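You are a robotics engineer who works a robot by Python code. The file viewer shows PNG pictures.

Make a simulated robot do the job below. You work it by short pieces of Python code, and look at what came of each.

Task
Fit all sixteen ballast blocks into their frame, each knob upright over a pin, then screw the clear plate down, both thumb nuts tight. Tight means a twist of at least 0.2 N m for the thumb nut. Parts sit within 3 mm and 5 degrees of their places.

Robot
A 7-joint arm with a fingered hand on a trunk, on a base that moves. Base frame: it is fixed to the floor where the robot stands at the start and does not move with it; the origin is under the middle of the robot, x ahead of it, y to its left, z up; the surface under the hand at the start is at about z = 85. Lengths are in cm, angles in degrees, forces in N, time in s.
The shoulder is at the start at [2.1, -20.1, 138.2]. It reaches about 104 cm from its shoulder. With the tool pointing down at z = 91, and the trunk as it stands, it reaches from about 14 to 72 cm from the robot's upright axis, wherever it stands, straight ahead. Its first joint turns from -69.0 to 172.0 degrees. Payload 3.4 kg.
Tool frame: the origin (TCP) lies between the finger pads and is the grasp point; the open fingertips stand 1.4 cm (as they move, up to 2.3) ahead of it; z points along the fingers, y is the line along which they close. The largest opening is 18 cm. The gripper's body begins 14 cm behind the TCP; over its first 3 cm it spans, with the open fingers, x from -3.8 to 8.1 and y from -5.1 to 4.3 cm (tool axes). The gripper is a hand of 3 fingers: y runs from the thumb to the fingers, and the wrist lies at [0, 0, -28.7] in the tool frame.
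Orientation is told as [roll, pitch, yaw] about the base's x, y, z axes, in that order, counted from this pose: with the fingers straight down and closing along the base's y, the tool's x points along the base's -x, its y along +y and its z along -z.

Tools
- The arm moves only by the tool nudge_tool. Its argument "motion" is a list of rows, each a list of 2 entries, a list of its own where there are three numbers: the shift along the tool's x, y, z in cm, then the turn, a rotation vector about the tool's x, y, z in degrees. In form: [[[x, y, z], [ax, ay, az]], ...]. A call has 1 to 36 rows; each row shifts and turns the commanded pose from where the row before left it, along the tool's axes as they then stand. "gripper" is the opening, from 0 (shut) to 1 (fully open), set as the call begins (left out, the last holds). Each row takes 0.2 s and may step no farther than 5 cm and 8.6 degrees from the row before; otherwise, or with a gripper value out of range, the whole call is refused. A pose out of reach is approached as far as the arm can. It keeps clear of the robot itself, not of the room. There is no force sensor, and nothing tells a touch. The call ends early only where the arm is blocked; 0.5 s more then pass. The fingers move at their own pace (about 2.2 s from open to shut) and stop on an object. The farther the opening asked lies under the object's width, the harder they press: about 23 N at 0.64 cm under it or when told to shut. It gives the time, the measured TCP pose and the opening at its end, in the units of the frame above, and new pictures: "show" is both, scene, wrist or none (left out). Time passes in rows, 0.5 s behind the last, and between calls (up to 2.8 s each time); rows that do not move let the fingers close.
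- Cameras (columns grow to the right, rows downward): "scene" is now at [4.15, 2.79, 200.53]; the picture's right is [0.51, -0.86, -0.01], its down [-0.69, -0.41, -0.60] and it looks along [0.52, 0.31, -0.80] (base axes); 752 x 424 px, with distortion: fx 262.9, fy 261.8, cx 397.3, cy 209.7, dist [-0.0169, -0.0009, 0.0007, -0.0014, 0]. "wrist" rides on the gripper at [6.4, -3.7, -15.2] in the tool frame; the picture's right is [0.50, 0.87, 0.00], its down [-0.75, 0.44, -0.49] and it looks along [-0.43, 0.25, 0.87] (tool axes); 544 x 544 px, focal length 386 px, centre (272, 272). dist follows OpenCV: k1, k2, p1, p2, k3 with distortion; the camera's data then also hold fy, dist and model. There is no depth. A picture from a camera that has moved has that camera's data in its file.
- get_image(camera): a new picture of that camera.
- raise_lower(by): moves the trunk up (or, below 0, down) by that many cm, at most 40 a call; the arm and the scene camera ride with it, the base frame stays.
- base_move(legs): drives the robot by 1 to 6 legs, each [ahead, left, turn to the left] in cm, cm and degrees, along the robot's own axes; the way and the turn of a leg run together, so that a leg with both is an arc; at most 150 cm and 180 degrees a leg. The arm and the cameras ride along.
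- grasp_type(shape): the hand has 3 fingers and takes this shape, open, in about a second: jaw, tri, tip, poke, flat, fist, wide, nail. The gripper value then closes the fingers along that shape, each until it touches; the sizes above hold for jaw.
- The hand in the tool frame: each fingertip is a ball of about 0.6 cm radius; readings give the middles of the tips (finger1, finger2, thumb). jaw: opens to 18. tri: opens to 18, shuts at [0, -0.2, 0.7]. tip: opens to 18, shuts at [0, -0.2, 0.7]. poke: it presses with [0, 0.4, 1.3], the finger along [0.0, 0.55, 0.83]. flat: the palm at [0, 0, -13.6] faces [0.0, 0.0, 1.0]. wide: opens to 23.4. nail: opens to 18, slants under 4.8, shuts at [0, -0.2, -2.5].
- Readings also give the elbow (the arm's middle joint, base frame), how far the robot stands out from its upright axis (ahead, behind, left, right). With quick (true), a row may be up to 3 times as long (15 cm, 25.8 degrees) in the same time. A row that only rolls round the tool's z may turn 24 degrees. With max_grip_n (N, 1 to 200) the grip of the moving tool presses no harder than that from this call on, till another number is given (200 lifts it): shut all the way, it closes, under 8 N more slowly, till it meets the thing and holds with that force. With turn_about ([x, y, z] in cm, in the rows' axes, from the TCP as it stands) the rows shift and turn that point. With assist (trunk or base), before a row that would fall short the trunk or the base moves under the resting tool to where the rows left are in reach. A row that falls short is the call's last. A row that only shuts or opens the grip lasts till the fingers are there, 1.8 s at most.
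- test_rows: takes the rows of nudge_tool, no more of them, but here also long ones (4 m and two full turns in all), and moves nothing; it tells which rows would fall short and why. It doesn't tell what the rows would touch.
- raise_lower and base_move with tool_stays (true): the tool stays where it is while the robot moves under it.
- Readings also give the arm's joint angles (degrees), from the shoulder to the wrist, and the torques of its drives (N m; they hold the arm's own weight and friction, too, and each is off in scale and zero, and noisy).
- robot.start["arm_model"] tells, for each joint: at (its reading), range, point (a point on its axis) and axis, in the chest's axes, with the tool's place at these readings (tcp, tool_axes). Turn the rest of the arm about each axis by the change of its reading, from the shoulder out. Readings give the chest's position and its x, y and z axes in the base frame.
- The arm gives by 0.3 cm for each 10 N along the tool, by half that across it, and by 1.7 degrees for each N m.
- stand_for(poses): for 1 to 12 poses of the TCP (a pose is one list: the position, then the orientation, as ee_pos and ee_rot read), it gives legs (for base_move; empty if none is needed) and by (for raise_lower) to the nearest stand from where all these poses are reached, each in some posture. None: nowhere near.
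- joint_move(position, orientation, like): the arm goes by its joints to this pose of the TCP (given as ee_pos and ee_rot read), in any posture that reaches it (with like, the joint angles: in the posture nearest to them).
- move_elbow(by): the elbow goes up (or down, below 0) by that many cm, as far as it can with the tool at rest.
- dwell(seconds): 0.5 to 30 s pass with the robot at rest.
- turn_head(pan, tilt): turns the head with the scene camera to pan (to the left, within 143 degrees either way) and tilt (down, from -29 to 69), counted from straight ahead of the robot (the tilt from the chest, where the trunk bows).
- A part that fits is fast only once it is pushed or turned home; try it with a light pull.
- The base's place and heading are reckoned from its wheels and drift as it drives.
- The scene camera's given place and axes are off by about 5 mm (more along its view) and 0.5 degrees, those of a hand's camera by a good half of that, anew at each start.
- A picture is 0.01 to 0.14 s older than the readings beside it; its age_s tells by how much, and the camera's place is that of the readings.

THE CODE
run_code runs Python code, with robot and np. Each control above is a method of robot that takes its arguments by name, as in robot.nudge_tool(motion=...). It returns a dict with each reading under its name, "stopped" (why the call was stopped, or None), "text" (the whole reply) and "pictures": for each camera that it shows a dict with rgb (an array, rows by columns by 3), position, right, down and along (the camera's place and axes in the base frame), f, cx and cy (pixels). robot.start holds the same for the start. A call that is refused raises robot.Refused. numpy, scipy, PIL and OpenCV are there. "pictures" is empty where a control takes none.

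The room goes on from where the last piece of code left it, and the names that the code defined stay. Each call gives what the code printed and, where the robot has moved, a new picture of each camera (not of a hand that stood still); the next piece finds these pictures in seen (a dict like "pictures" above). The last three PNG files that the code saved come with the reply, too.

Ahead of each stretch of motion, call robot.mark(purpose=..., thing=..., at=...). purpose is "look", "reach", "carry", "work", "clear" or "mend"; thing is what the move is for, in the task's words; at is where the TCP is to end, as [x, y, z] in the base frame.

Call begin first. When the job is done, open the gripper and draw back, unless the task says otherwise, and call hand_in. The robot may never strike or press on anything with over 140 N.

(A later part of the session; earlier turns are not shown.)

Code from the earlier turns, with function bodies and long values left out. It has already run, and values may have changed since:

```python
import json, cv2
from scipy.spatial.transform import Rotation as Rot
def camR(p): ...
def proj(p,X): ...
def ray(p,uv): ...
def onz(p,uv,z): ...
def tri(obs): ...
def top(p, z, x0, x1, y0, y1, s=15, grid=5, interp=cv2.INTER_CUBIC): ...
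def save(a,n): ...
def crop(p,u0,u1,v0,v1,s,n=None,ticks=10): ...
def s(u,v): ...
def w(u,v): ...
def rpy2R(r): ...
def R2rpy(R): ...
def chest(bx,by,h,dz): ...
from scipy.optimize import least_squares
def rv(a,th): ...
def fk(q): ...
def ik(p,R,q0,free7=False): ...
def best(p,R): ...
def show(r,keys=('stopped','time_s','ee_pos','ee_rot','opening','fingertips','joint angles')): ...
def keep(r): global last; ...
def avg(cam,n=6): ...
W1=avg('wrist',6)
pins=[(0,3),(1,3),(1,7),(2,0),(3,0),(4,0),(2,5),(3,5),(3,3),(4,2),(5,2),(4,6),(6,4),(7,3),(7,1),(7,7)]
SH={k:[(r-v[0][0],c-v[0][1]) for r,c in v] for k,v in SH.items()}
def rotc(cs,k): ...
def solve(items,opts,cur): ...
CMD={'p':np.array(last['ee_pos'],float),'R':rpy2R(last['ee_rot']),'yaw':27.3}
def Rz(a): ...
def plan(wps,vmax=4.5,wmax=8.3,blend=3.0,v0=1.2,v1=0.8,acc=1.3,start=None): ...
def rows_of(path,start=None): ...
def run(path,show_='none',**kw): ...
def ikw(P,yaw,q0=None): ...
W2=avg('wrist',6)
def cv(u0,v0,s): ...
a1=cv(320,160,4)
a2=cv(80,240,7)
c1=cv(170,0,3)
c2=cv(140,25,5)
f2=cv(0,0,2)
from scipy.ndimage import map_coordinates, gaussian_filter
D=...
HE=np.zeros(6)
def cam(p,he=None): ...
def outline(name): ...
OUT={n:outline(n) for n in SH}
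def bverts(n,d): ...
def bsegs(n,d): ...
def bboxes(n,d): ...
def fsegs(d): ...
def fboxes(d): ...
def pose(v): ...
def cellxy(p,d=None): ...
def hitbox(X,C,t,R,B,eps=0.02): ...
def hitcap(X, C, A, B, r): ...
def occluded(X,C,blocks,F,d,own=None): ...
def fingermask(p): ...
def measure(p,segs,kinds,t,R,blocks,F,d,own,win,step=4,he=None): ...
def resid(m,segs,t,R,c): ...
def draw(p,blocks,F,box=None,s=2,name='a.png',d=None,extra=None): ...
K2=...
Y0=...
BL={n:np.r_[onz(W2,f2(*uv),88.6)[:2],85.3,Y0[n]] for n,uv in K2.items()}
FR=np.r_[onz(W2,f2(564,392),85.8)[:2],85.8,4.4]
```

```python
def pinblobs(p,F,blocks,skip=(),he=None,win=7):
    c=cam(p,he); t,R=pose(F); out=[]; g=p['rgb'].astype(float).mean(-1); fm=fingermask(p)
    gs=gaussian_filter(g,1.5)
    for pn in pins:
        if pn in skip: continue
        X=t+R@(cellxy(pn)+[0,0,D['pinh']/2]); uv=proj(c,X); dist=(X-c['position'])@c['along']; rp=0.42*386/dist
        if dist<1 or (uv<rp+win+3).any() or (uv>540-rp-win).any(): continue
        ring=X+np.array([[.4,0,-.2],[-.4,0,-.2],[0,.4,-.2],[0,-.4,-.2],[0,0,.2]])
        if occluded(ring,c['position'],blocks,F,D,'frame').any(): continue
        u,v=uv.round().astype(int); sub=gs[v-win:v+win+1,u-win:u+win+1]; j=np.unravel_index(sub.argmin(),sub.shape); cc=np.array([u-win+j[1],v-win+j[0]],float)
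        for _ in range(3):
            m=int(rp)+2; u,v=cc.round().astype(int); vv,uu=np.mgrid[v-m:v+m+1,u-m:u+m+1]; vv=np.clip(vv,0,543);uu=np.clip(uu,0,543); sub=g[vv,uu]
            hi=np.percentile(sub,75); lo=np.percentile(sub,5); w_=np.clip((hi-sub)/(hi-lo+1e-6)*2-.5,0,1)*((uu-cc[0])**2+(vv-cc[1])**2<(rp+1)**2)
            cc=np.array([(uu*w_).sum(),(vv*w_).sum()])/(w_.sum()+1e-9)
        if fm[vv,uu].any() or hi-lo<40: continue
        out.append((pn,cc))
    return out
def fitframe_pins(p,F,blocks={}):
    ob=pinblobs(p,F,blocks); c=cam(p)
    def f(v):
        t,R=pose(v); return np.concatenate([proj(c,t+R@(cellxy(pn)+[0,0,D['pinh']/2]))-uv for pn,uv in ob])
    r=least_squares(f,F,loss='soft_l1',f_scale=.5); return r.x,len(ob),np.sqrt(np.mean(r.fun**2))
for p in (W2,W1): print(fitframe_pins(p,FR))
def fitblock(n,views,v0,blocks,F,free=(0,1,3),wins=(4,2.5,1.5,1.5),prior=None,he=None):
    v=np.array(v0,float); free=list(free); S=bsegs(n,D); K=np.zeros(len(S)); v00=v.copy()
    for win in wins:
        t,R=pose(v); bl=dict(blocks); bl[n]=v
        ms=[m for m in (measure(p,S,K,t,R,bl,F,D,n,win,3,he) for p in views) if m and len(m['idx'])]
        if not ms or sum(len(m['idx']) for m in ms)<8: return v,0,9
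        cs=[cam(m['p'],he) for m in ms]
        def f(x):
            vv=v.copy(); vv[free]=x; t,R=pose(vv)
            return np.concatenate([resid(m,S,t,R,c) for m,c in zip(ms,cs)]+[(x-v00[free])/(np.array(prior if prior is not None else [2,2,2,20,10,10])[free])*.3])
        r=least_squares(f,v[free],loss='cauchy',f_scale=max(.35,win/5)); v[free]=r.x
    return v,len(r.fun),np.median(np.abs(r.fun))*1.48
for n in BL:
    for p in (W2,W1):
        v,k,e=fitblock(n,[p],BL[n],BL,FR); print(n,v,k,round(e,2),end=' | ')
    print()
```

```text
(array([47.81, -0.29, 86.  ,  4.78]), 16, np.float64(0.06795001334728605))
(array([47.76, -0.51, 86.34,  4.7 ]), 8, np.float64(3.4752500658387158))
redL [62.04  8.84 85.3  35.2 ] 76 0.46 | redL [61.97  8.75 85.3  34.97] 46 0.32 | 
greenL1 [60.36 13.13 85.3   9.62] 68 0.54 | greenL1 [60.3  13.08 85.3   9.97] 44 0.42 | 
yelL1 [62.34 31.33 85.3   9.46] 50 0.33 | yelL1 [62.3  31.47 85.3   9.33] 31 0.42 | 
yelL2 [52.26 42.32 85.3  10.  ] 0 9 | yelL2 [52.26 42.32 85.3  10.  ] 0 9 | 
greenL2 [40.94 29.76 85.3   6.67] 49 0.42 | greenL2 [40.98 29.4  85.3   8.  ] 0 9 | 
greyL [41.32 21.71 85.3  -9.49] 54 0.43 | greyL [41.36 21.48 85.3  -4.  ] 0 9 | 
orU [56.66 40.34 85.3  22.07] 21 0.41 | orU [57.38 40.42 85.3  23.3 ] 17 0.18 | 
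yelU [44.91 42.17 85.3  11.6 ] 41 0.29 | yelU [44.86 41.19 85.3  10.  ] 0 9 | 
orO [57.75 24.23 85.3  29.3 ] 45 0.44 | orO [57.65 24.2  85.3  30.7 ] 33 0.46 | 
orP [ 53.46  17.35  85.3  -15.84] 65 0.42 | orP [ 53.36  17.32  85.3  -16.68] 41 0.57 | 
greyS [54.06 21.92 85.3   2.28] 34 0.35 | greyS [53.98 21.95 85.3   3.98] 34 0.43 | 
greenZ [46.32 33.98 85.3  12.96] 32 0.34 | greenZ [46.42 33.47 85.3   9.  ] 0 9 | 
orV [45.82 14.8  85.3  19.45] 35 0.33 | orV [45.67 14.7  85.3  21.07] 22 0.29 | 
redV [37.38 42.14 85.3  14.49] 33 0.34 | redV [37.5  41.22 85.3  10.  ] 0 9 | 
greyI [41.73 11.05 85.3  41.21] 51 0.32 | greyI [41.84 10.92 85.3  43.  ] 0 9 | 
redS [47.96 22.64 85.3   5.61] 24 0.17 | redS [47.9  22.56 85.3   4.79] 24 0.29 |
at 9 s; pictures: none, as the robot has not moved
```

```python
FR=fitframe_pins(W2,FR)[0]
for n in BL:
    BL[n]=fitblock(n,[W2,W1],BL[n],BL,FR)[0]
VIEWS=[]
def addview(p,blocks,held=None): VIEWS.append(dict(p=p,blocks=list(blocks),occ={n:np.array(v) for n,v in BL.items()},held=held))
addview(W1,BL); addview(W2,BL)
def bundle(dk,names,win=1.5,camsig=(0.03,0.05),verbose=True,views=None):
    global HE,FR
    views=views or VIEWS; M=[]; PB=[]
    for i,V in enumerate(views):
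        p=V['p']; occ={n:(BL[n] if n in V['blocks'] else v) for n,v in V['occ'].items()}
        t,R=pose(FR); S,K=fsegs(D); m=measure(p,S,K,t,R,occ,FR,D,'frame',win,6)
        if m and len(m['idx']): M.append((i,'frame',m))
        for n in names:
            if n in V['blocks']:
                t,R=pose(BL[n]); S=bsegs(n,D); m=measure(p,S,np.zeros(len(S)),t,R,occ,FR,D,n,win,3)
                if m and len(m['idx'])>8: M.append((i,n,m))
    nv=len(views)
    x0=np.r_[HE,FR[:4],[D[k] for k in dk],np.concatenate([BL[n][[0,1,3]] for n in names]) if names else [],np.zeros(6*nv)]
    def un(x):
        d=dict(D); d.update(zip(dk,x[10:10+len(dk)])); o=10+len(dk)
        B={n:np.r_[x[o+3*i:o+3*i+2],d['zt'],x[o+3*i+2]] for i,n in enumerate(names)}
        return x[:6],x[6:10],d,B,x[o+3*len(names):].reshape(nv,6)
    def f(x):
        he,F,d,B,dv=un(x); cs=[cam(V['p'],he+dv[i]) for i,V in enumerate(views)]; out=[]; SG={}
        for i,n,m in M:
            if n not in SG: SG[n]=(fsegs(d)[0],*pose(F)) if n=='frame' else (bsegs(n,d),*pose(B[n]))
            out.append(resid(m,*SG[n],cs[i]))
        out=np.concatenate(out)/.3; out=np.sign(out)*np.sqrt(2.25*np.log1p(out**2/2.25))*.6
        return np.r_[out,he/.3,(dv/np.repeat(camsig,3)).ravel(),(x[10:10+len(dk)]-x0[10:10+len(dk)])/1.,(x[10+len(dk):10+len(dk)+3*len(names)]-x0[10+len(dk):10+len(dk)+3*len(names)])/5]
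    r=least_squares(f,x0,x_scale='jac',max_nfev=25); he,F,d,B,dv=un(r.x)
    sd=np.sqrt(np.diag(np.linalg.pinv(r.jac.T@r.jac)))
    HE=he; FR=F; D.update(d); BL.update(B)
    if verbose:
        print('HE',HE.round(3),'sd',sd[:6].round(3),'FR',FR.round(3),'sd',sd[6:10].round(3)); print({k:(round(D[k],3),round(s_,3)) for k,s_ in zip(dk,sd[10:])},'med',np.median(np.abs(r.fun))*1.48/2); print(dv.round(3))
bundle(['pitch','zt','h','g','wh','wt','wg'],list(BL),3)
bundle(['pitch','zt','h','g','wh','wt','wg'],list(BL),1.5)
def toolpose(p):
    # tool pose from the picture's nominal camera data
    Rc=camR(p).T; R=Rc@HR.T; return np.asarray(p['position'])-R@HP,R
HRs=[rpy2R(p['read']['ee_rot']).T@camR(p).T for p in (W1,W2)]; HPs=[rpy2R(p['read']['ee_rot']).T@(p['position']-np.array(p['read']['ee_pos'])) for p in (W1,W2)]
print(np.array(HPs).round(3)); print(np.array2string(np.array(HRs),precision=4))
HR=Rot.from_matrix(HRs).mean().as_matrix(); HP=np.mean(HPs,0)
def tipsdraw(p,tips=None):
    t,R=toolpose(p); c=cam(p); out=[]
    for f_ in (tips or p['read']['fingertips']):
        X=t+R@f_; d_=X-c['position']; d_/=np.linalg.norm(d_); a=np.cross(d_,c['right']); a/=np.linalg.norm(a); b=np.cross(d_,a)
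        out+=[X+.6*(np.cos(th)*a+np.sin(th)*b) for th in np.linspace(0,6.28,30)]
    return np.array(out)
draw(W2,BL,FR,(0,544,0,544),2.5,extra=tipsdraw(W2))
```

```text
HE [ 0.25  0.16  0.06 -0.06 -0.17  0.06] sd [0.16 0.2  0.26 0.07 0.15 0.23] FR [47.63 -0.04 85.78  4.66] sd [0.19 0.18 0.31 0.26]
{'pitch': (np.float64(1.814), np.float64(0.006)), 'zt': (np.float64(84.978), np.float64(0.309)), 'h': (np.float64(1.945), np.float64(0.012)), 'g': (np.float64(0.045), np.float64(0.003)), 'wh': (np.float64(0.96), np.float64(0.015)), 'wt': (np.float64(0.813), np.float64(0.007)), 'wg': (np.float64(0.046), np.float64(0.005))} med 0.163564698436117
[[-0.    0.    0.01 -0.01 -0.01 -0.  ]
 [ 0.01 -0.   -0.01  0.01  0.    0.01]]
HE [ 0.24  0.2   0.1  -0.08 -0.14  0.08] sd [0.16 0.2  0.26 0.07 0.14 0.23] FR [47.62  0.06 85.68  4.66] sd [0.19 0.18 0.31 0.26]
{'pitch': (np.float64(1.819), np.float64(0.006)), 'zt': (np.float64(84.902), np.float64(0.308)), 'h': (np.float64(1.948), np.float64(0.011)), 'g': (np.float64(0.046), np.float64(0.003)), 'wh': (np.float64(0.977), np.float64(0.014)), 'wt': (np.float64(0.809), np.float64(0.007)), 'wg': (np.float64(0.052), np.float64(0.005))} med 0.1730430710240715
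[[-0.    0.    0.01 -0.01 -0.   -0.  ]
 [ 0.01 -0.   -0.01  0.01 -0.    0.01]]
[[  6.48  -3.66 -15.37]
 [  6.34  -3.8  -15.21]]
[[[ 0.4997 -0.7529 -0.4283]
  [ 0.8662  0.4361  0.244 ]
  [ 0.0031 -0.4929  0.8701]]

 [[ 0.5005 -0.753  -0.4273]
  [ 0.8658  0.4349  0.2476]
  [-0.0006 -0.4938  0.8696]]]
at 9 s; pictures: a.png
```

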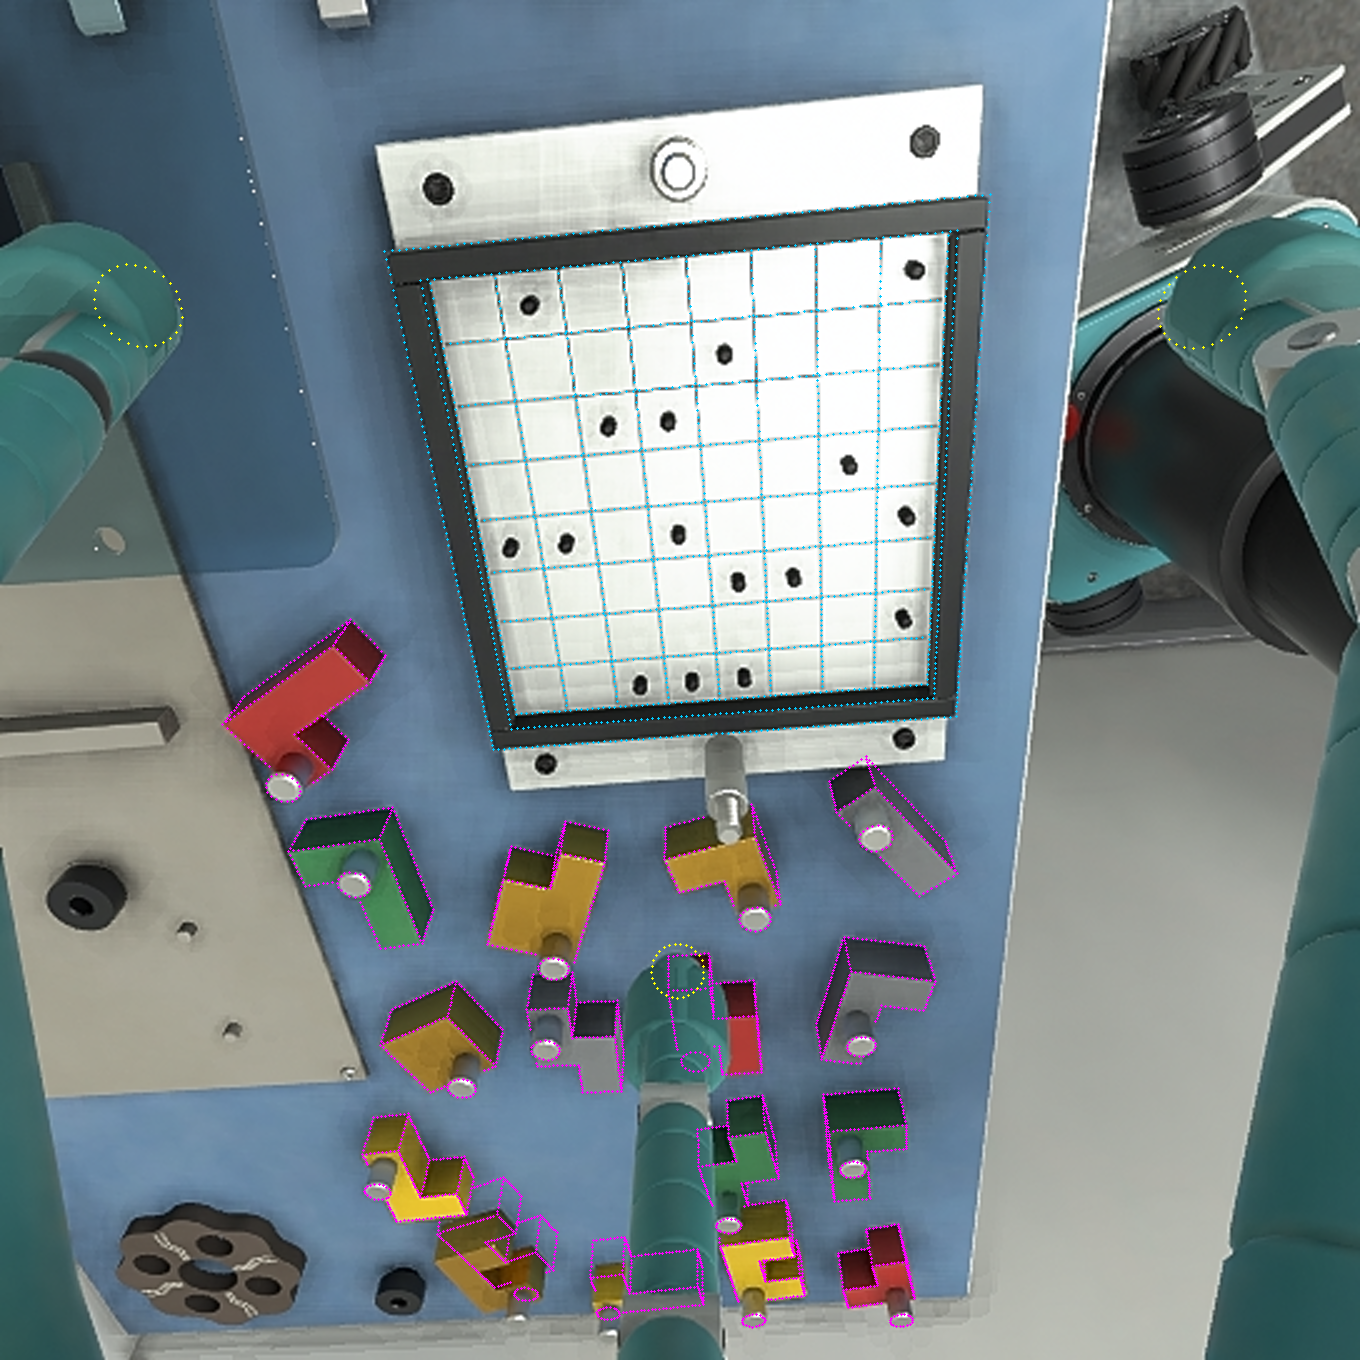

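```python
BL['orU']=np.r_[onz(cam(W2),f2(415,1049),D['zt']+3.35)[:2],D['zt'],22]; BL['yelL2']=np.r_[onz(cam(W2),f2(487,1063),D['zt']+3.35)[:2],D['zt'],10]
BL['orU']=fitblock('orU',[W1,W2],BL['orU'],BL,FR,wins=(2.5,1.5,1.5))[0]
print({n:v.round(2).tolist() for n,v in BL.items()})
def snap(n=3):
    p=avg('wrist',n); p['read']=last; p['cmd']=dict(CMD); PICS.append(p); return p
PICS=[W1,W2]; W2['cmd']=dict(CMD)
b=BL['greyI']
robot.mark(purpose='reach',thing='ballast block (grey straight)',at=[b[0],b[1],88.4])
r=run(plan([((b[0],b[1],97),110),((b[0],b[1],92.5),117)]),gripper=0.14)
W3=snap(); print(r['fingertips'])
draw(W3,BL,FR,s=2.5,extra=tipsdraw(W3))
```

```text
{'redL': [62.05, 9.32, 84.9, 35.04], 'greenL1': [60.37, 13.66, 84.9, 9.43], 'yelL1': [62.42, 32.08, 84.9, 8.85], 'yelL2': [52.26, 43.8, 84.9, 10.0], 'greenL2': [40.74, 30.51, 84.9, 7.03], 'greyL': [41.09, 22.37, 84.9, -8.89], 'orU': [56.92, 42.27, 84.9, 21.7], 'yelU': [44.8, 43.03, 84.9, 11.64], 'orO': [57.74, 24.91, 84.9, 29.41], 'orP': [53.37, 17.94, 84.9, -15.83], 'greyS': [54.02, 22.55, 84.9, 2.62], 'greenZ': [46.25, 34.77, 84.9, 12.49], 'orV': [45.66, 15.4, 84.9, 18.07], 'redV': [37.19, 43.03, 84.9, 13.89], 'greyI': [41.52, 11.58, 84.9, 40.92], 'redS': [47.86, 23.26, 84.9, 5.42]}
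t 11.1 pos [41.65, 11.54, 92.47] rot [-0.1, 0.1, 116.9] err [ 0.13 -0.04 -0.03] [-0.04 -0.13 -0.1 ] open 2.47 q [68.8, 50.6, -95.8, 128.0, -114.9, 81.6, 80.5]
[[1.39, 0.85, 0.61], [-1.51, 0.8, 0.62], [-0.01, -1.55, 0.72]]
at 11 s; pictures: scene, wrist, a.png
```

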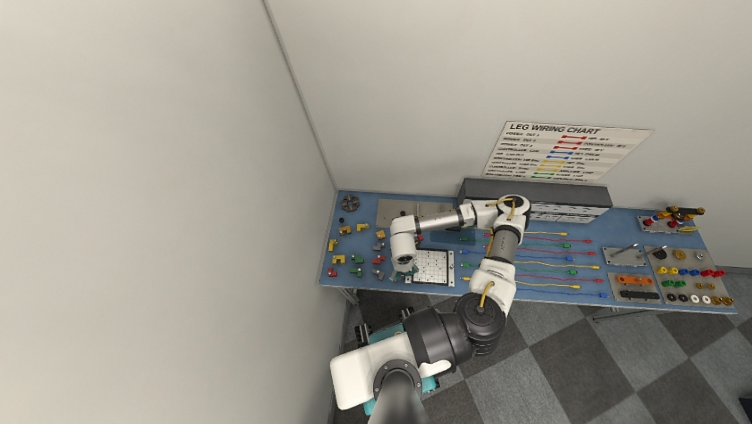

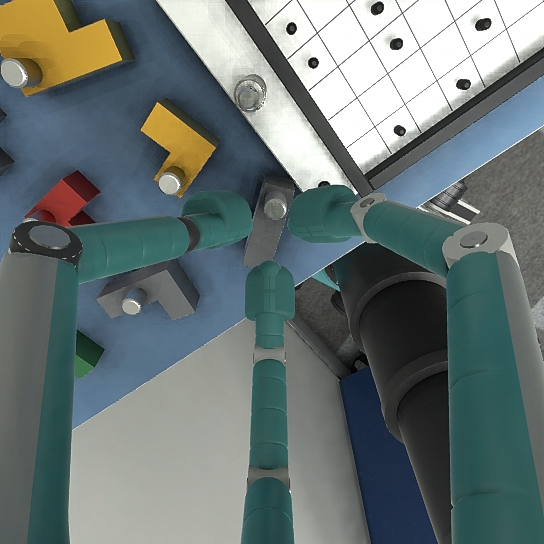

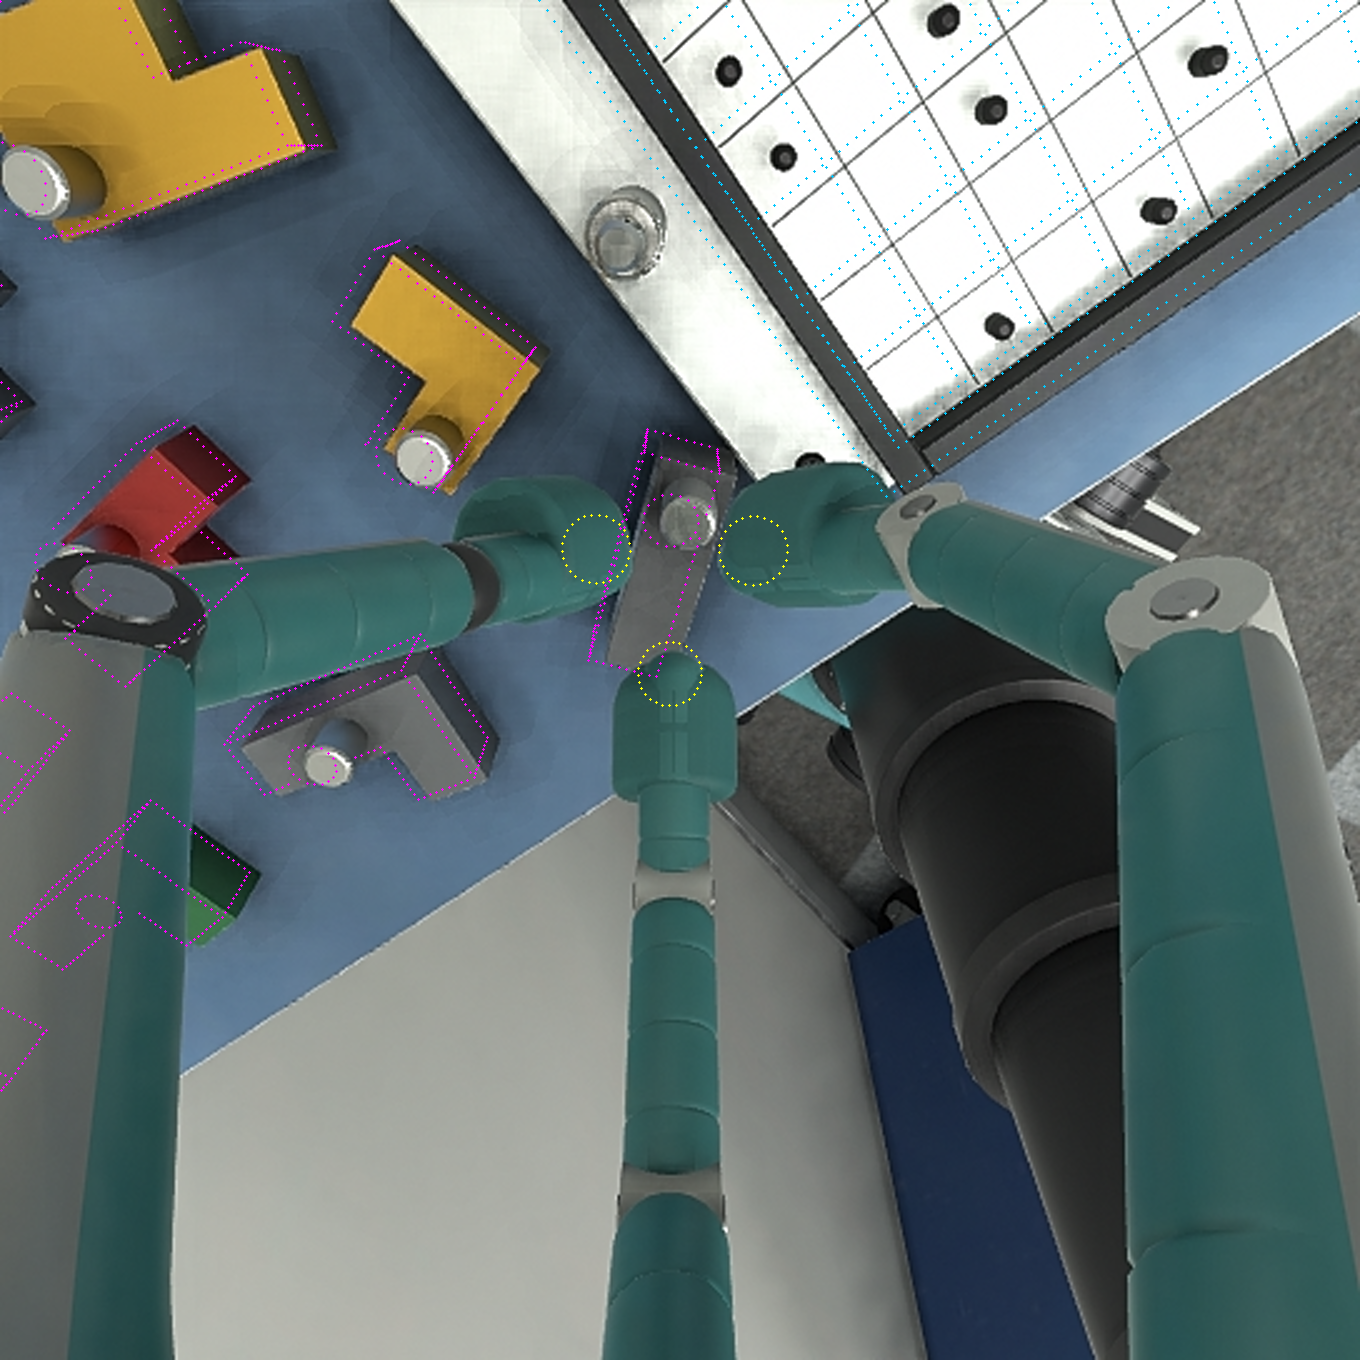

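```python
def profile(p,az,s=50,r0=-1.5,r1=10,z0=-10,z1=3):
    t,R=toolpose(p); c=cam(p); e=np.array([np.cos(np.radians(az)),np.sin(np.radians(az)),0])
    rr=r0+(np.arange(int((r1-r0)*s))+.5)/s; zz=z0+(np.arange(int((z1-z0)*s))+.5)/s
    X=rr[None,:,None]*e+zz[:,None,None]*np.array([0,0,1.]); uv=proj(c,X@R.T+t).astype(np.float32)
    o=cv2.remap(p['rgb'],uv[...,0],uv[...,1],cv2.INTER_CUBIC)
    for a in range(int(r0),int(r1)+1):
        for b in range(z0,z1+1): cv2.circle(o,(int((a-r0)*s),int((b-z0)*s)),3 if a==0 or b==0 else 2,(255,0,255) if a and b else (255,255,0),-1)
    return o
save(np.hstack([profile(W3,-90),profile(W3,30)]),'a.png')
crop(W3,170,380,160,340,6,'b.png',10)
```

```text
at 11 s; pictures: a.png, b.png
```

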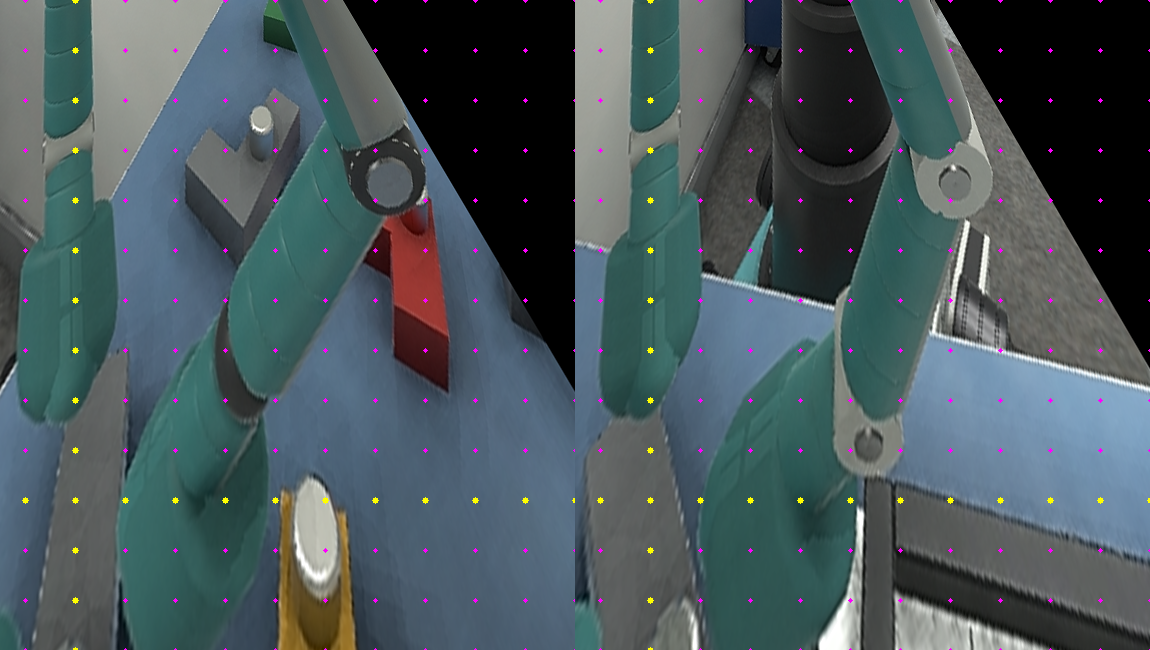

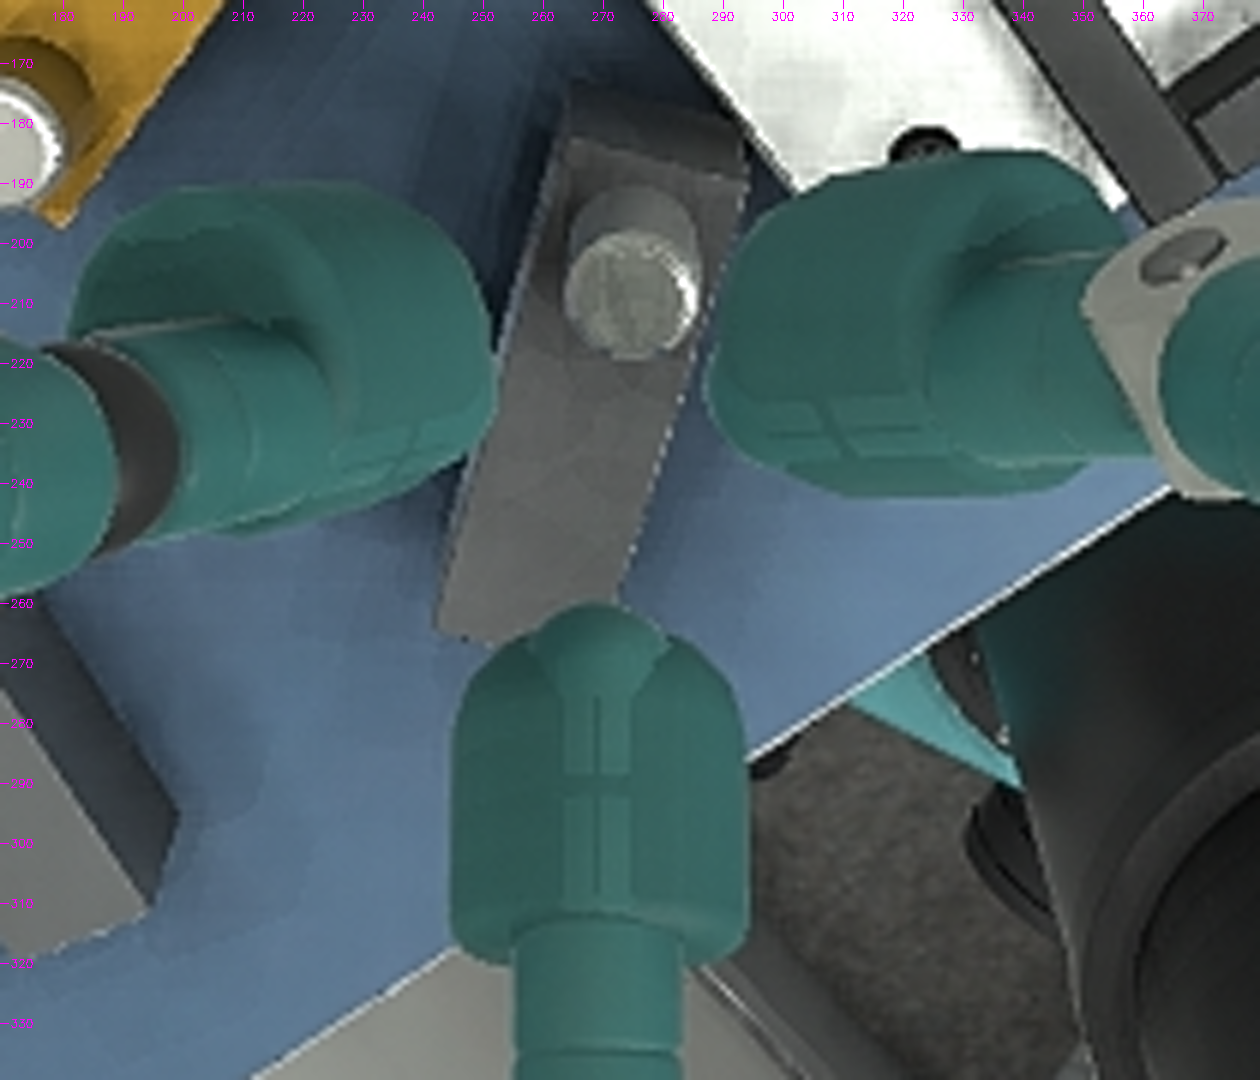

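```python
def cam(p,he=None):
    he=HE+p.get('dv',0) if he is None else he
    R=camR(p).T; q={k:p[k] for k in ('f','cx','cy')}; q['position']=np.asarray(p['position'])+R@he[:3]
    R2=R@Rot.from_rotvec(he[3:],degrees=True).as_matrix(); q['right'],q['down'],q['along']=R2.T; return q
def nearmask(p):
    # static mask of the nearly closed fingers' outer links, plus the colour mask
    if 'mask' in p: del p['mask']
    m=fingermask(p).astype(np.uint8)
    if p['read']['opening']<4:
        cv2.fillPoly(m,[np.array([(0,250),(15,215),(88,222),(90,300),(78,544),(0,544)]),np.array([(345,195),(395,188),(440,222),(505,215),(544,330),(544,544),(445,544),(438,280),(360,248)]),np.array([(246,330),(294,330),(300,544),(240,544)]),np.array([(172,212),(205,212),(205,255),(172,256)])],1)
    p['mask']=m>0
def gradmag(p):
    if 'gm' not in p:
        f=gaussian_filter(p['rgb'].astype(float),(1.2,1.2,0)); p['gm']=(np.gradient(f,axis=1),np.gradient(f,axis=0))
    return p['gm']
def coarse(p,objs,occ,rad=12):
    # best picture shift for the listed objects [(name,segs,t,R)]
    c=cam(p); UV=[];NN=[]
    for n,S,t,R in objs:
        Sw=S@R.T+t
        for a,b in Sw:
            X=a+(b-a)*np.linspace(.1,.9,max(2,int(np.linalg.norm(b-a)/.4)))[:,None]; uv=proj(c,X); T=uv[-1]-uv[0]
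            if np.linalg.norm(T)<4: continue
            ok=((uv>rad+2)&(uv<541-rad)).all(1)&((X-c['position'])@c['along']>1)
            if not ok.any(): continue
            X,uv=X[ok],uv[ok]; ui=uv.round().astype(int); ok=~fingermask(p)[ui[:,1],ui[:,0]]&~occluded(X,c['position'],occ,FR,D,n)
            UV+=list(uv[ok]); NN+=[np.array([-T[1],T[0]])/np.linalg.norm(T)]*ok.sum()
    if len(UV)<5: return np.zeros(2)
    UV=np.array(UV).round().astype(int); NN=np.array(NN); gx,gy=gradmag(p); best=(-1,0,0)
    for du in range(-rad,rad+1):
        for dv in range(-rad,rad+1):
            g=np.linalg.norm(gx[UV[:,1]+dv,UV[:,0]+du]*NN[:,:1]+gy[UV[:,1]+dv,UV[:,0]+du]*NN[:,1:],axis=1); s_=np.sqrt(np.minimum(g,25)).mean()
            if s_>best[0]: best=(s_,du,dv)
    return np.array(best[1:],float)
def fitcam(p,names,occ,frame=True,rad=10,sig=(.15,.15),wins=(4,2.5,1.5,1.5)):
    objs=[(n,bsegs(n,D),*pose(BL[n])) for n in names]+([('frame',fsegs(D)[0],*pose(FR))] if frame else [])
    p['dv']=np.zeros(6)
    if rad:
        sh=coarse(p,objs,occ,rad); dist=(p['position'][2]-D['zt']-1)/.87; p['dv'][:2]=-sh*dist/386
    for win in wins:
        M=[(measure(p,S,fsegs(D)[1] if n=='frame' else np.zeros(len(S)),t,R,occ,FR,D,n,win,4),S,t,R) for n,S,t,R in objs]
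        M=[x for x in M if x[0] and len(x[0]['idx'])>3]
        def f(x):
            c=cam(p,HE+x); return np.concatenate([resid(m,S,t,R,c) for m,S,t,R in M]+[x/np.repeat(sig,3)*.3])
        r=least_squares(f,p['dv'],loss='cauchy',f_scale=max(.35,win/5)); p['dv']=r.x
    return p['dv'].round(3),len(r.fun),round(np.median(np.abs(r.fun))*1.48,2)
def bundle(dk,names,win=1.5,camsig=(0.08,0.1),views=None):
    global HE,FR
    views=views or VIEWS; M=[]
    for i,V in enumerate(views):
        p=V['p']; occ=V['occ']
        t,R=pose(FR); S,K=fsegs(D); m=measure(p,S,K,t,R,occ,FR,D,'frame',win,6)
        if m and len(m['idx']): M.append((i,'frame',m))
        for n in names:
            if n in V['blocks']:
                occ[n]=B0[n]; t,R=pose(B0[n]); S=bsegs(n,D); m=measure(p,S,np.zeros(len(S)),t,R,occ,FR,D,n,win,3)
                if m and len(m['idx'])>8: M.append((i,n,m))
    nv=len(views); o=10+len(dk); o2=o+3*len(names)
    x0=np.r_[HE,FR[:4],[D[k] for k in dk],np.concatenate([B0[n][[0,1,3]] for n in names]) if names else [],np.concatenate([V['p'].get('dv',np.zeros(6)) for V in views])]
    def un(x):
        d=dict(D); d.update(zip(dk,x[10:o]))
        return x[:6],x[6:10],d,{n:np.r_[x[o+3*i:o+3*i+2],d['zt'],x[o+3*i+2]] for i,n in enumerate(names)},x[o2:].reshape(nv,6)
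    def f(x):
        he,F,d,B,dv=un(x); cs=[cam(V['p'],he+dv[i]) for i,V in enumerate(views)]; out=[]; SG={}
        for i,n,m in M:
            if n not in SG: SG[n]=(fsegs(d)[0],*pose(F)) if n=='frame' else (bsegs(n,d),*pose(B[n]))
            out.append(resid(m,*SG[n],cs[i]))
        out=np.concatenate(out)/.3; out=np.sign(out)*np.sqrt(2.25*np.log1p(out**2/2.25))*.6
        return np.r_[out,he/.3,(dv/np.repeat(camsig,3)).ravel(),(x[10:o]-x0[10:o])/1.,(x[o:o2]-x0[o:o2])/5]
    r=least_squares(f,x0,x_scale='jac',max_nfev=20); he,F,d,B,dv=un(r.x)
    sd=np.sqrt(np.diag(np.linalg.pinv(r.jac.T@r.jac)))
    HE=he; FR=F; D.update(d); B0.update(B)
    for n in B:
        if n not in PLACED: BL[n]=B[n].copy()
    for V,a in zip(views,dv): V['p']['dv']=a
    print('HE',HE.round(3),'sd',sd[:6].round(3),'FR',FR.round(3),'sd',sd[6:10].round(3)); print({k:(round(float(D[k]),3),round(float(s_),3)) for k,s_ in zip(dk,sd[10:])},'med',np.median(np.abs(r.fun))*1.48/2); print(dv.round(3))
PLACED=[]; B0={n:v.copy() for n,v in BL.items()}
nearmask(W3); print(fitcam(W3,list(BL),BL,rad=12,sig=(.5,.3)))
addview(W3,BL)
for w_ in (2,1.5): bundle(['pitch','zt','h','g','wh','wt','wg'],[n for n in BL if n!='yelL2'],w_)
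draw(W3,BL,FR,s=2.5,extra=tipsdraw(W3))
```

```text
(array([-0.45, -0.17,  0.03, -0.24,  0.1 ,  0.05]), 968, np.float64(0.18))
HE [ 0.17 -0.06 -0.02 -0.18 -0.1  -0.06] sd [0.1  0.17 0.26 0.07 0.13 0.2 ] FR [47.63 -0.27 85.82  4.8 ] sd [0.1  0.1  0.31 0.23]
{'pitch': (1.811, 0.007), 'zt': (85.02, 0.312), 'h': (1.956, 0.011), 'g': (0.047, 0.002), 'wh': (1.052, 0.011), 'wt': (0.781, 0.005), 'wg': (0.048, 0.003)} med 0.16730916170137664
[[-0.02  0.01  0.03 -0.01 -0.01  0.01]
 [ 0.04  0.01 -0.04  0.07  0.02  0.01]
 [-0.01 -0.02  0.   -0.08 -0.01 -0.03]]
HE [ 0.18 -0.06 -0.03 -0.18 -0.1  -0.07] sd [0.1  0.17 0.26 0.07 0.13 0.2 ] FR [47.64 -0.27 85.84  4.8 ] sd [0.1  0.1  0.31 0.23]
{'pitch': (1.811, 0.007), 'zt': (85.038, 0.312), 'h': (1.956, 0.011), 'g': (0.046, 0.002), 'wh': (1.049, 0.011), 'wt': (0.782, 0.005), 'wg': (0.048, 0.003)} med 0.17247047036645183
[[-0.02  0.01  0.03 -0.01 -0.01  0.02]
 [ 0.04  0.01 -0.04  0.06  0.02  0.01]
 [-0.01 -0.01  0.   -0.07 -0.01 -0.03]]
at 11 s; pictures: a.png
```

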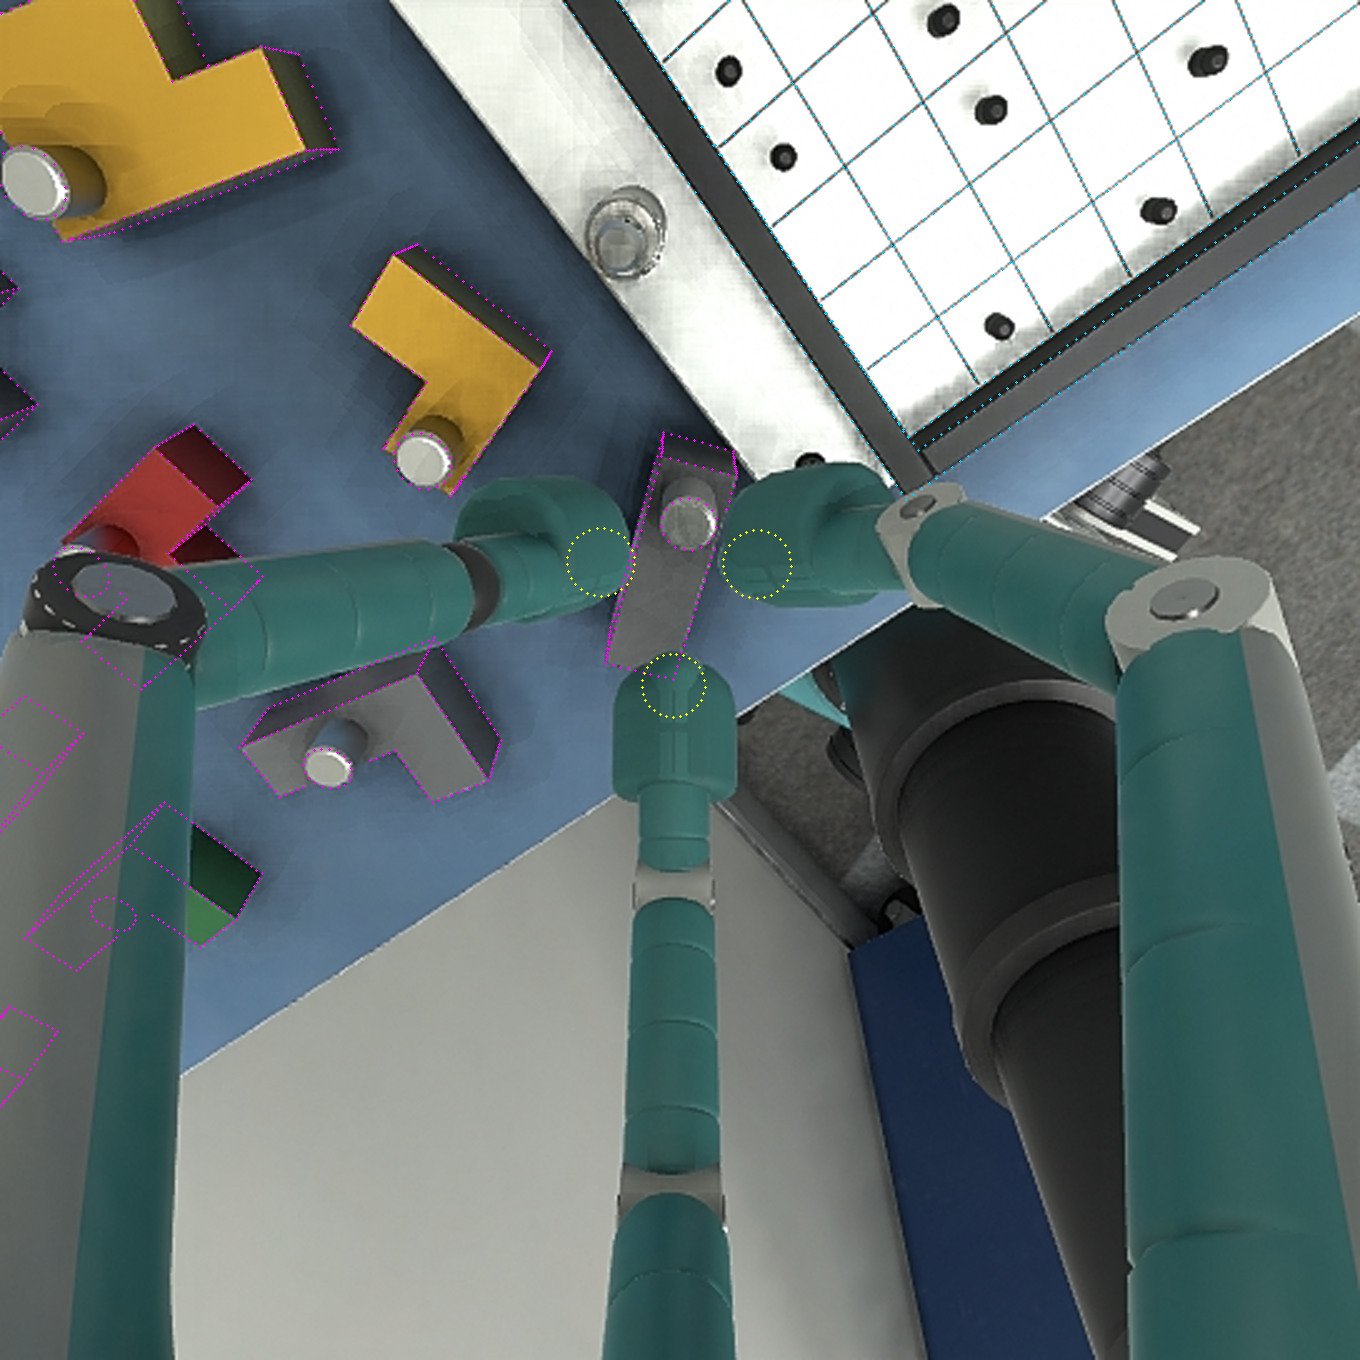

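```python
def hold(n=1): return [(CMD['p'].copy(),CMD['R'],CMD['yaw'])]*n
b=BL['greyI']; print(b)
r=run(plan([((b[0],b[1],88.5),117)],v1=.5))
r=run(hold(),gripper=0.0); print(r['fingertips'])
W4=snap(); nearmask(W4)
robot.mark(purpose='carry',thing='ballast block (grey straight)',at=[48,6,88.5+.8])
r=run(plan([((b[0],b[1],94),117)],v0=.7)); print(r['fingertips'])
W5=snap(); nearmask(W5)
save(np.hstack([crop(W4,190,360,160,340,4),crop(W5,190,360,160,340,4)]),'a.png')
```

```text
[41.53 11.21 85.04 41.45]
t 12.7 pos [41.47, 11.2, 88.45] rot [0.0, 0.0, 116.9] err [-0.06 -0.01 -0.05] [ 0.   0.  -0.1] open 2.51 q [64.9, 50.1, -97.5, 124.8, -119.3, 78.3, 79.4]
t 14.1 pos [41.48, 11.19, 88.42] rot [0.2, 0.0, 116.9] err [-0.05 -0.02 -0.08] [-0.09  0.18 -0.1 ] open 0.94 q [64.9, 50.1, -97.5, 124.7, -119.3, 78.3, 79.4]
[[0.98, 0.44, 0.66], [-0.81, 0.48, 0.64], [0.0, -0.84, 0.64]]
t 15.5 pos [41.66, 11.43, 94.08] rot [0.1, 0.1, 116.9] err [0.13 0.22 0.08] [-0.13  0.04 -0.1 ] open 0.93 q [69.9, 51.3, -94.8, 129.3, -113.2, 82.7, 80.7]
[[0.98, 0.44, 0.66], [-0.81, 0.48, 0.64], [0.0, -0.84, 0.64]]
at 16 s; pictures: scene, wrist, a.png
```

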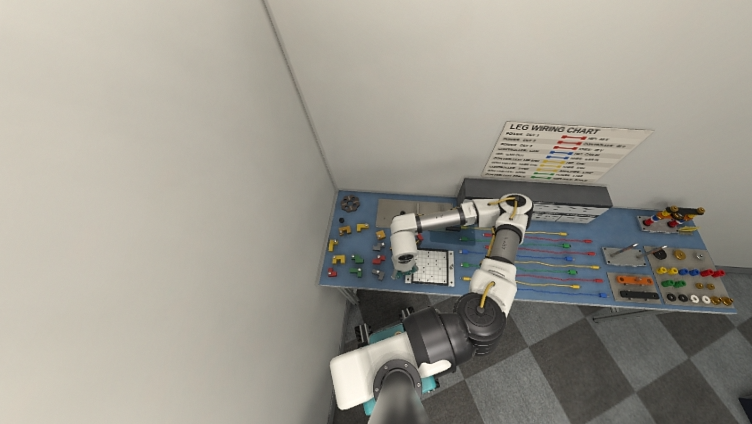

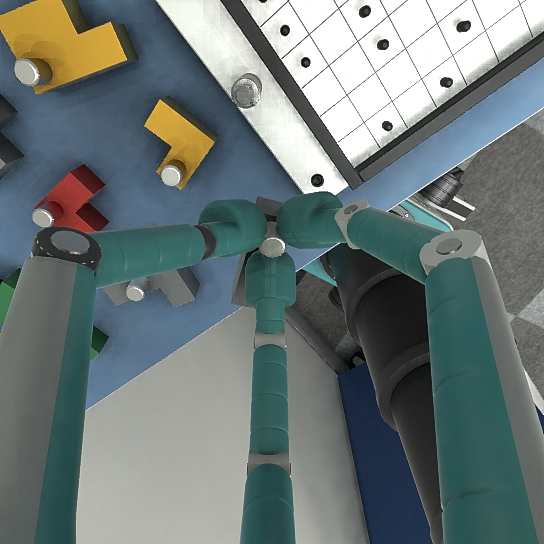

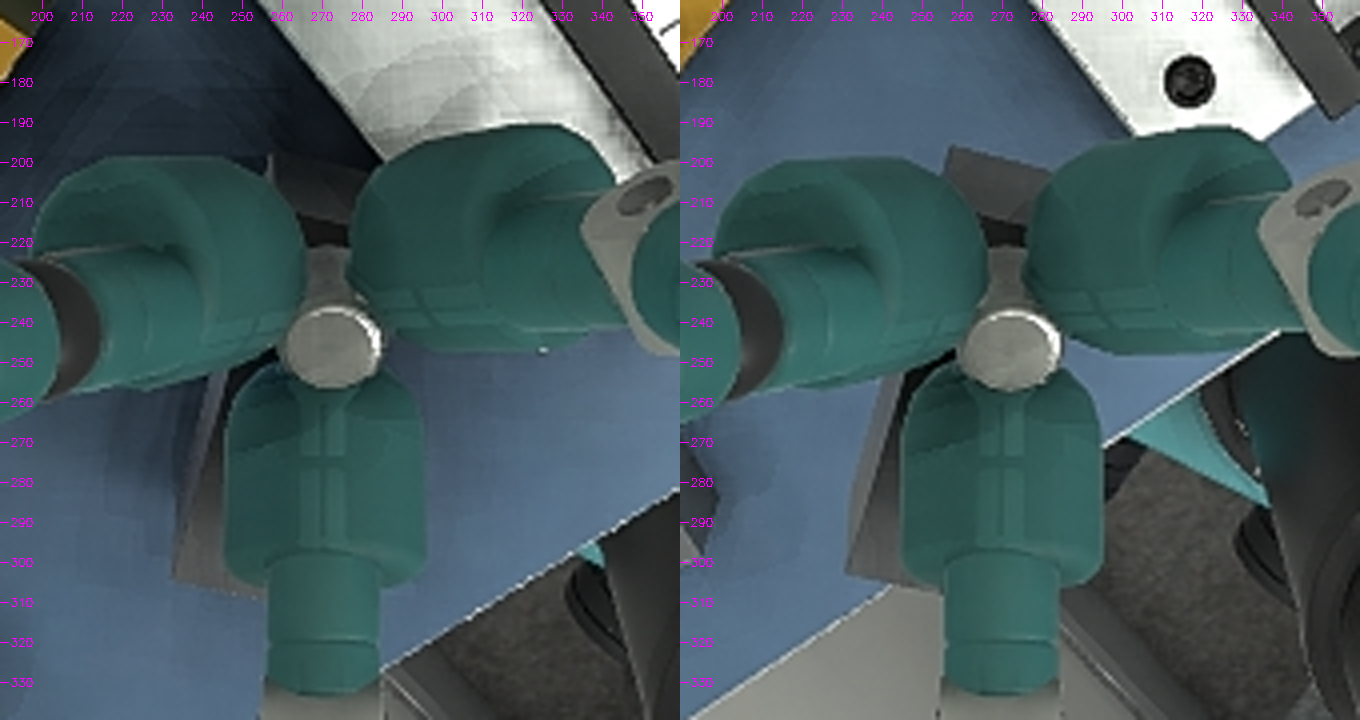

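```python
def tightmask(p):
    hsv=cv2.cvtColor(p['rgb'],cv2.COLOR_RGB2HSV); m=((hsv[...,0]>=80)&(hsv[...,0]<=97)&(hsv[...,1]>60)).astype(np.uint8)
    m=cv2.morphologyEx(m,cv2.MORPH_OPEN,np.ones((4,4),np.uint8))
    n,lab,stt,_=cv2.connectedComponentsWithStats(m); m=np.isin(lab,[i for i in range(1,n) if stt[i,4]>400]).astype(np.uint8)
    m=cv2.morphologyEx(m,cv2.MORPH_CLOSE,np.ones((5,5),np.uint8)); m=cv2.dilate(m,cv2.getStructuringElement(cv2.MORPH_ELLIPSE,(7,7)))
    if p['read']['opening']<4:
        cv2.fillPoly(m,[np.array([(0,250),(15,215),(100,222),(102,300),(88,544),(0,544)]),np.array([(330,205),(360,190),(425,225),(505,220),(544,330),(544,544),(432,544),(420,280),(340,252)]),np.array([(249,330),(292,330),(300,544),(240,544)]),np.array([(175,216),(218,216),(218,260),(175,260)])],1)
    p['mask']=m>0
def truetool(p):
    c=cam(p); Rc=np.array([c['right'],c['down'],c['along']]).T
    Rh=HR@Rot.from_rotvec(HE[3:],degrees=True).as_matrix(); ph=HP+HR@HE[:3]; R=Rc@Rh.T
    return c['position']-R@ph,R
def errs(p):
    t,R=truetool(p); t2,R2=toolpose(p); c=p['cmd']; f=lambda A:Rot.from_matrix(A@c['R'].T).as_rotvec(degrees=True)
    print('vision-cmd',t-c['p'],f(R),' camdata-cmd',t2-c['p'],f(R2),' ee-cmd',np.array(p['read']['ee_pos'])-c['p'],f(rpy2R(p['read']['ee_rot'])))
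others={n:v for n,v in BL.items() if n!='greyI'}
for p in (W4,W5):
    tightmask(p); print(fitcam(p,list(others),others)); addview(p,others)
bundle(['pitch','zt','h','g','wh','wt','wg'],[n for n in BL if n!='yelL2'],1.5)
for p in (W2,W3,W4,W5): errs(p)
```

```text
(array([ 0.12, -0.04,  0.19,  0.06, -0.02, -0.01]), 975, np.float64(0.15))
(array([ 0.2 ,  0.07,  0.12,  0.04, -0.03,  0.01]), 962, np.float64(0.12))
HE [ 0.25 -0.    0.01 -0.15 -0.16 -0.04] sd [0.09 0.16 0.25 0.06 0.12 0.2 ] FR [47.64 -0.2  85.95  4.76] sd [0.08 0.08 0.3  0.23]
{'pitch': (1.806, 0.006), 'zt': (85.155, 0.301), 'h': (1.959, 0.008), 'g': (0.047, 0.001), 'wh': (1.078, 0.008), 'wt': (0.774, 0.003), 'wg': (0.046, 0.002)} med 0.15293795936367857
[[ 0.02 -0.01  0.02 -0.03  0.02  0.03]
 [-0.01  0.04 -0.07  0.03  0.04  0.01]
 [-0.1  -0.02 -0.08 -0.05 -0.03 -0.04]
 [ 0.02 -0.06  0.1   0.03 -0.02 -0.01]
 [ 0.1   0.04  0.03  0.01 -0.02  0.01]]
vision-cmd [ 0.02  0.02 -0.01] [-0.08  0.19 -0.07]  camdata-cmd [ 0.02  0.02 -0.09] [-0.06  0.16 -0.08]  ee-cmd [-0.04 -0.01 -0.01] [-0.09  0.05 -0.1 ]
vision-cmd [0.03 0.04 0.02] [-0.13 -0.26 -0.08]  camdata-cmd [-0.07 -0.03 -0.05] [-0.2  -0.27 -0.1 ]  ee-cmd [ 0.13 -0.04 -0.03] [-0.04 -0.13 -0.1 ]
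vision-cmd [-0.04  0.13 -0.04] [-0.14  0.01 -0.12]  camdata-cmd [-0.05  0.15  0.08] [-0.14  0.05 -0.12]  ee-cmd [-0.05 -0.02 -0.08] [-0.09  0.18 -0.1 ]
vision-cmd [-0.1   0.19  0.04] [-0.13 -0.07 -0.13]  camdata-cmd [-0.01  0.24  0.05] [-0.14 -0.06 -0.11]  ee-cmd [0.13 0.22 0.08] [-0.13  0.04 -0.1 ]
at 16 s; pictures: none, as the robot has not moved
```

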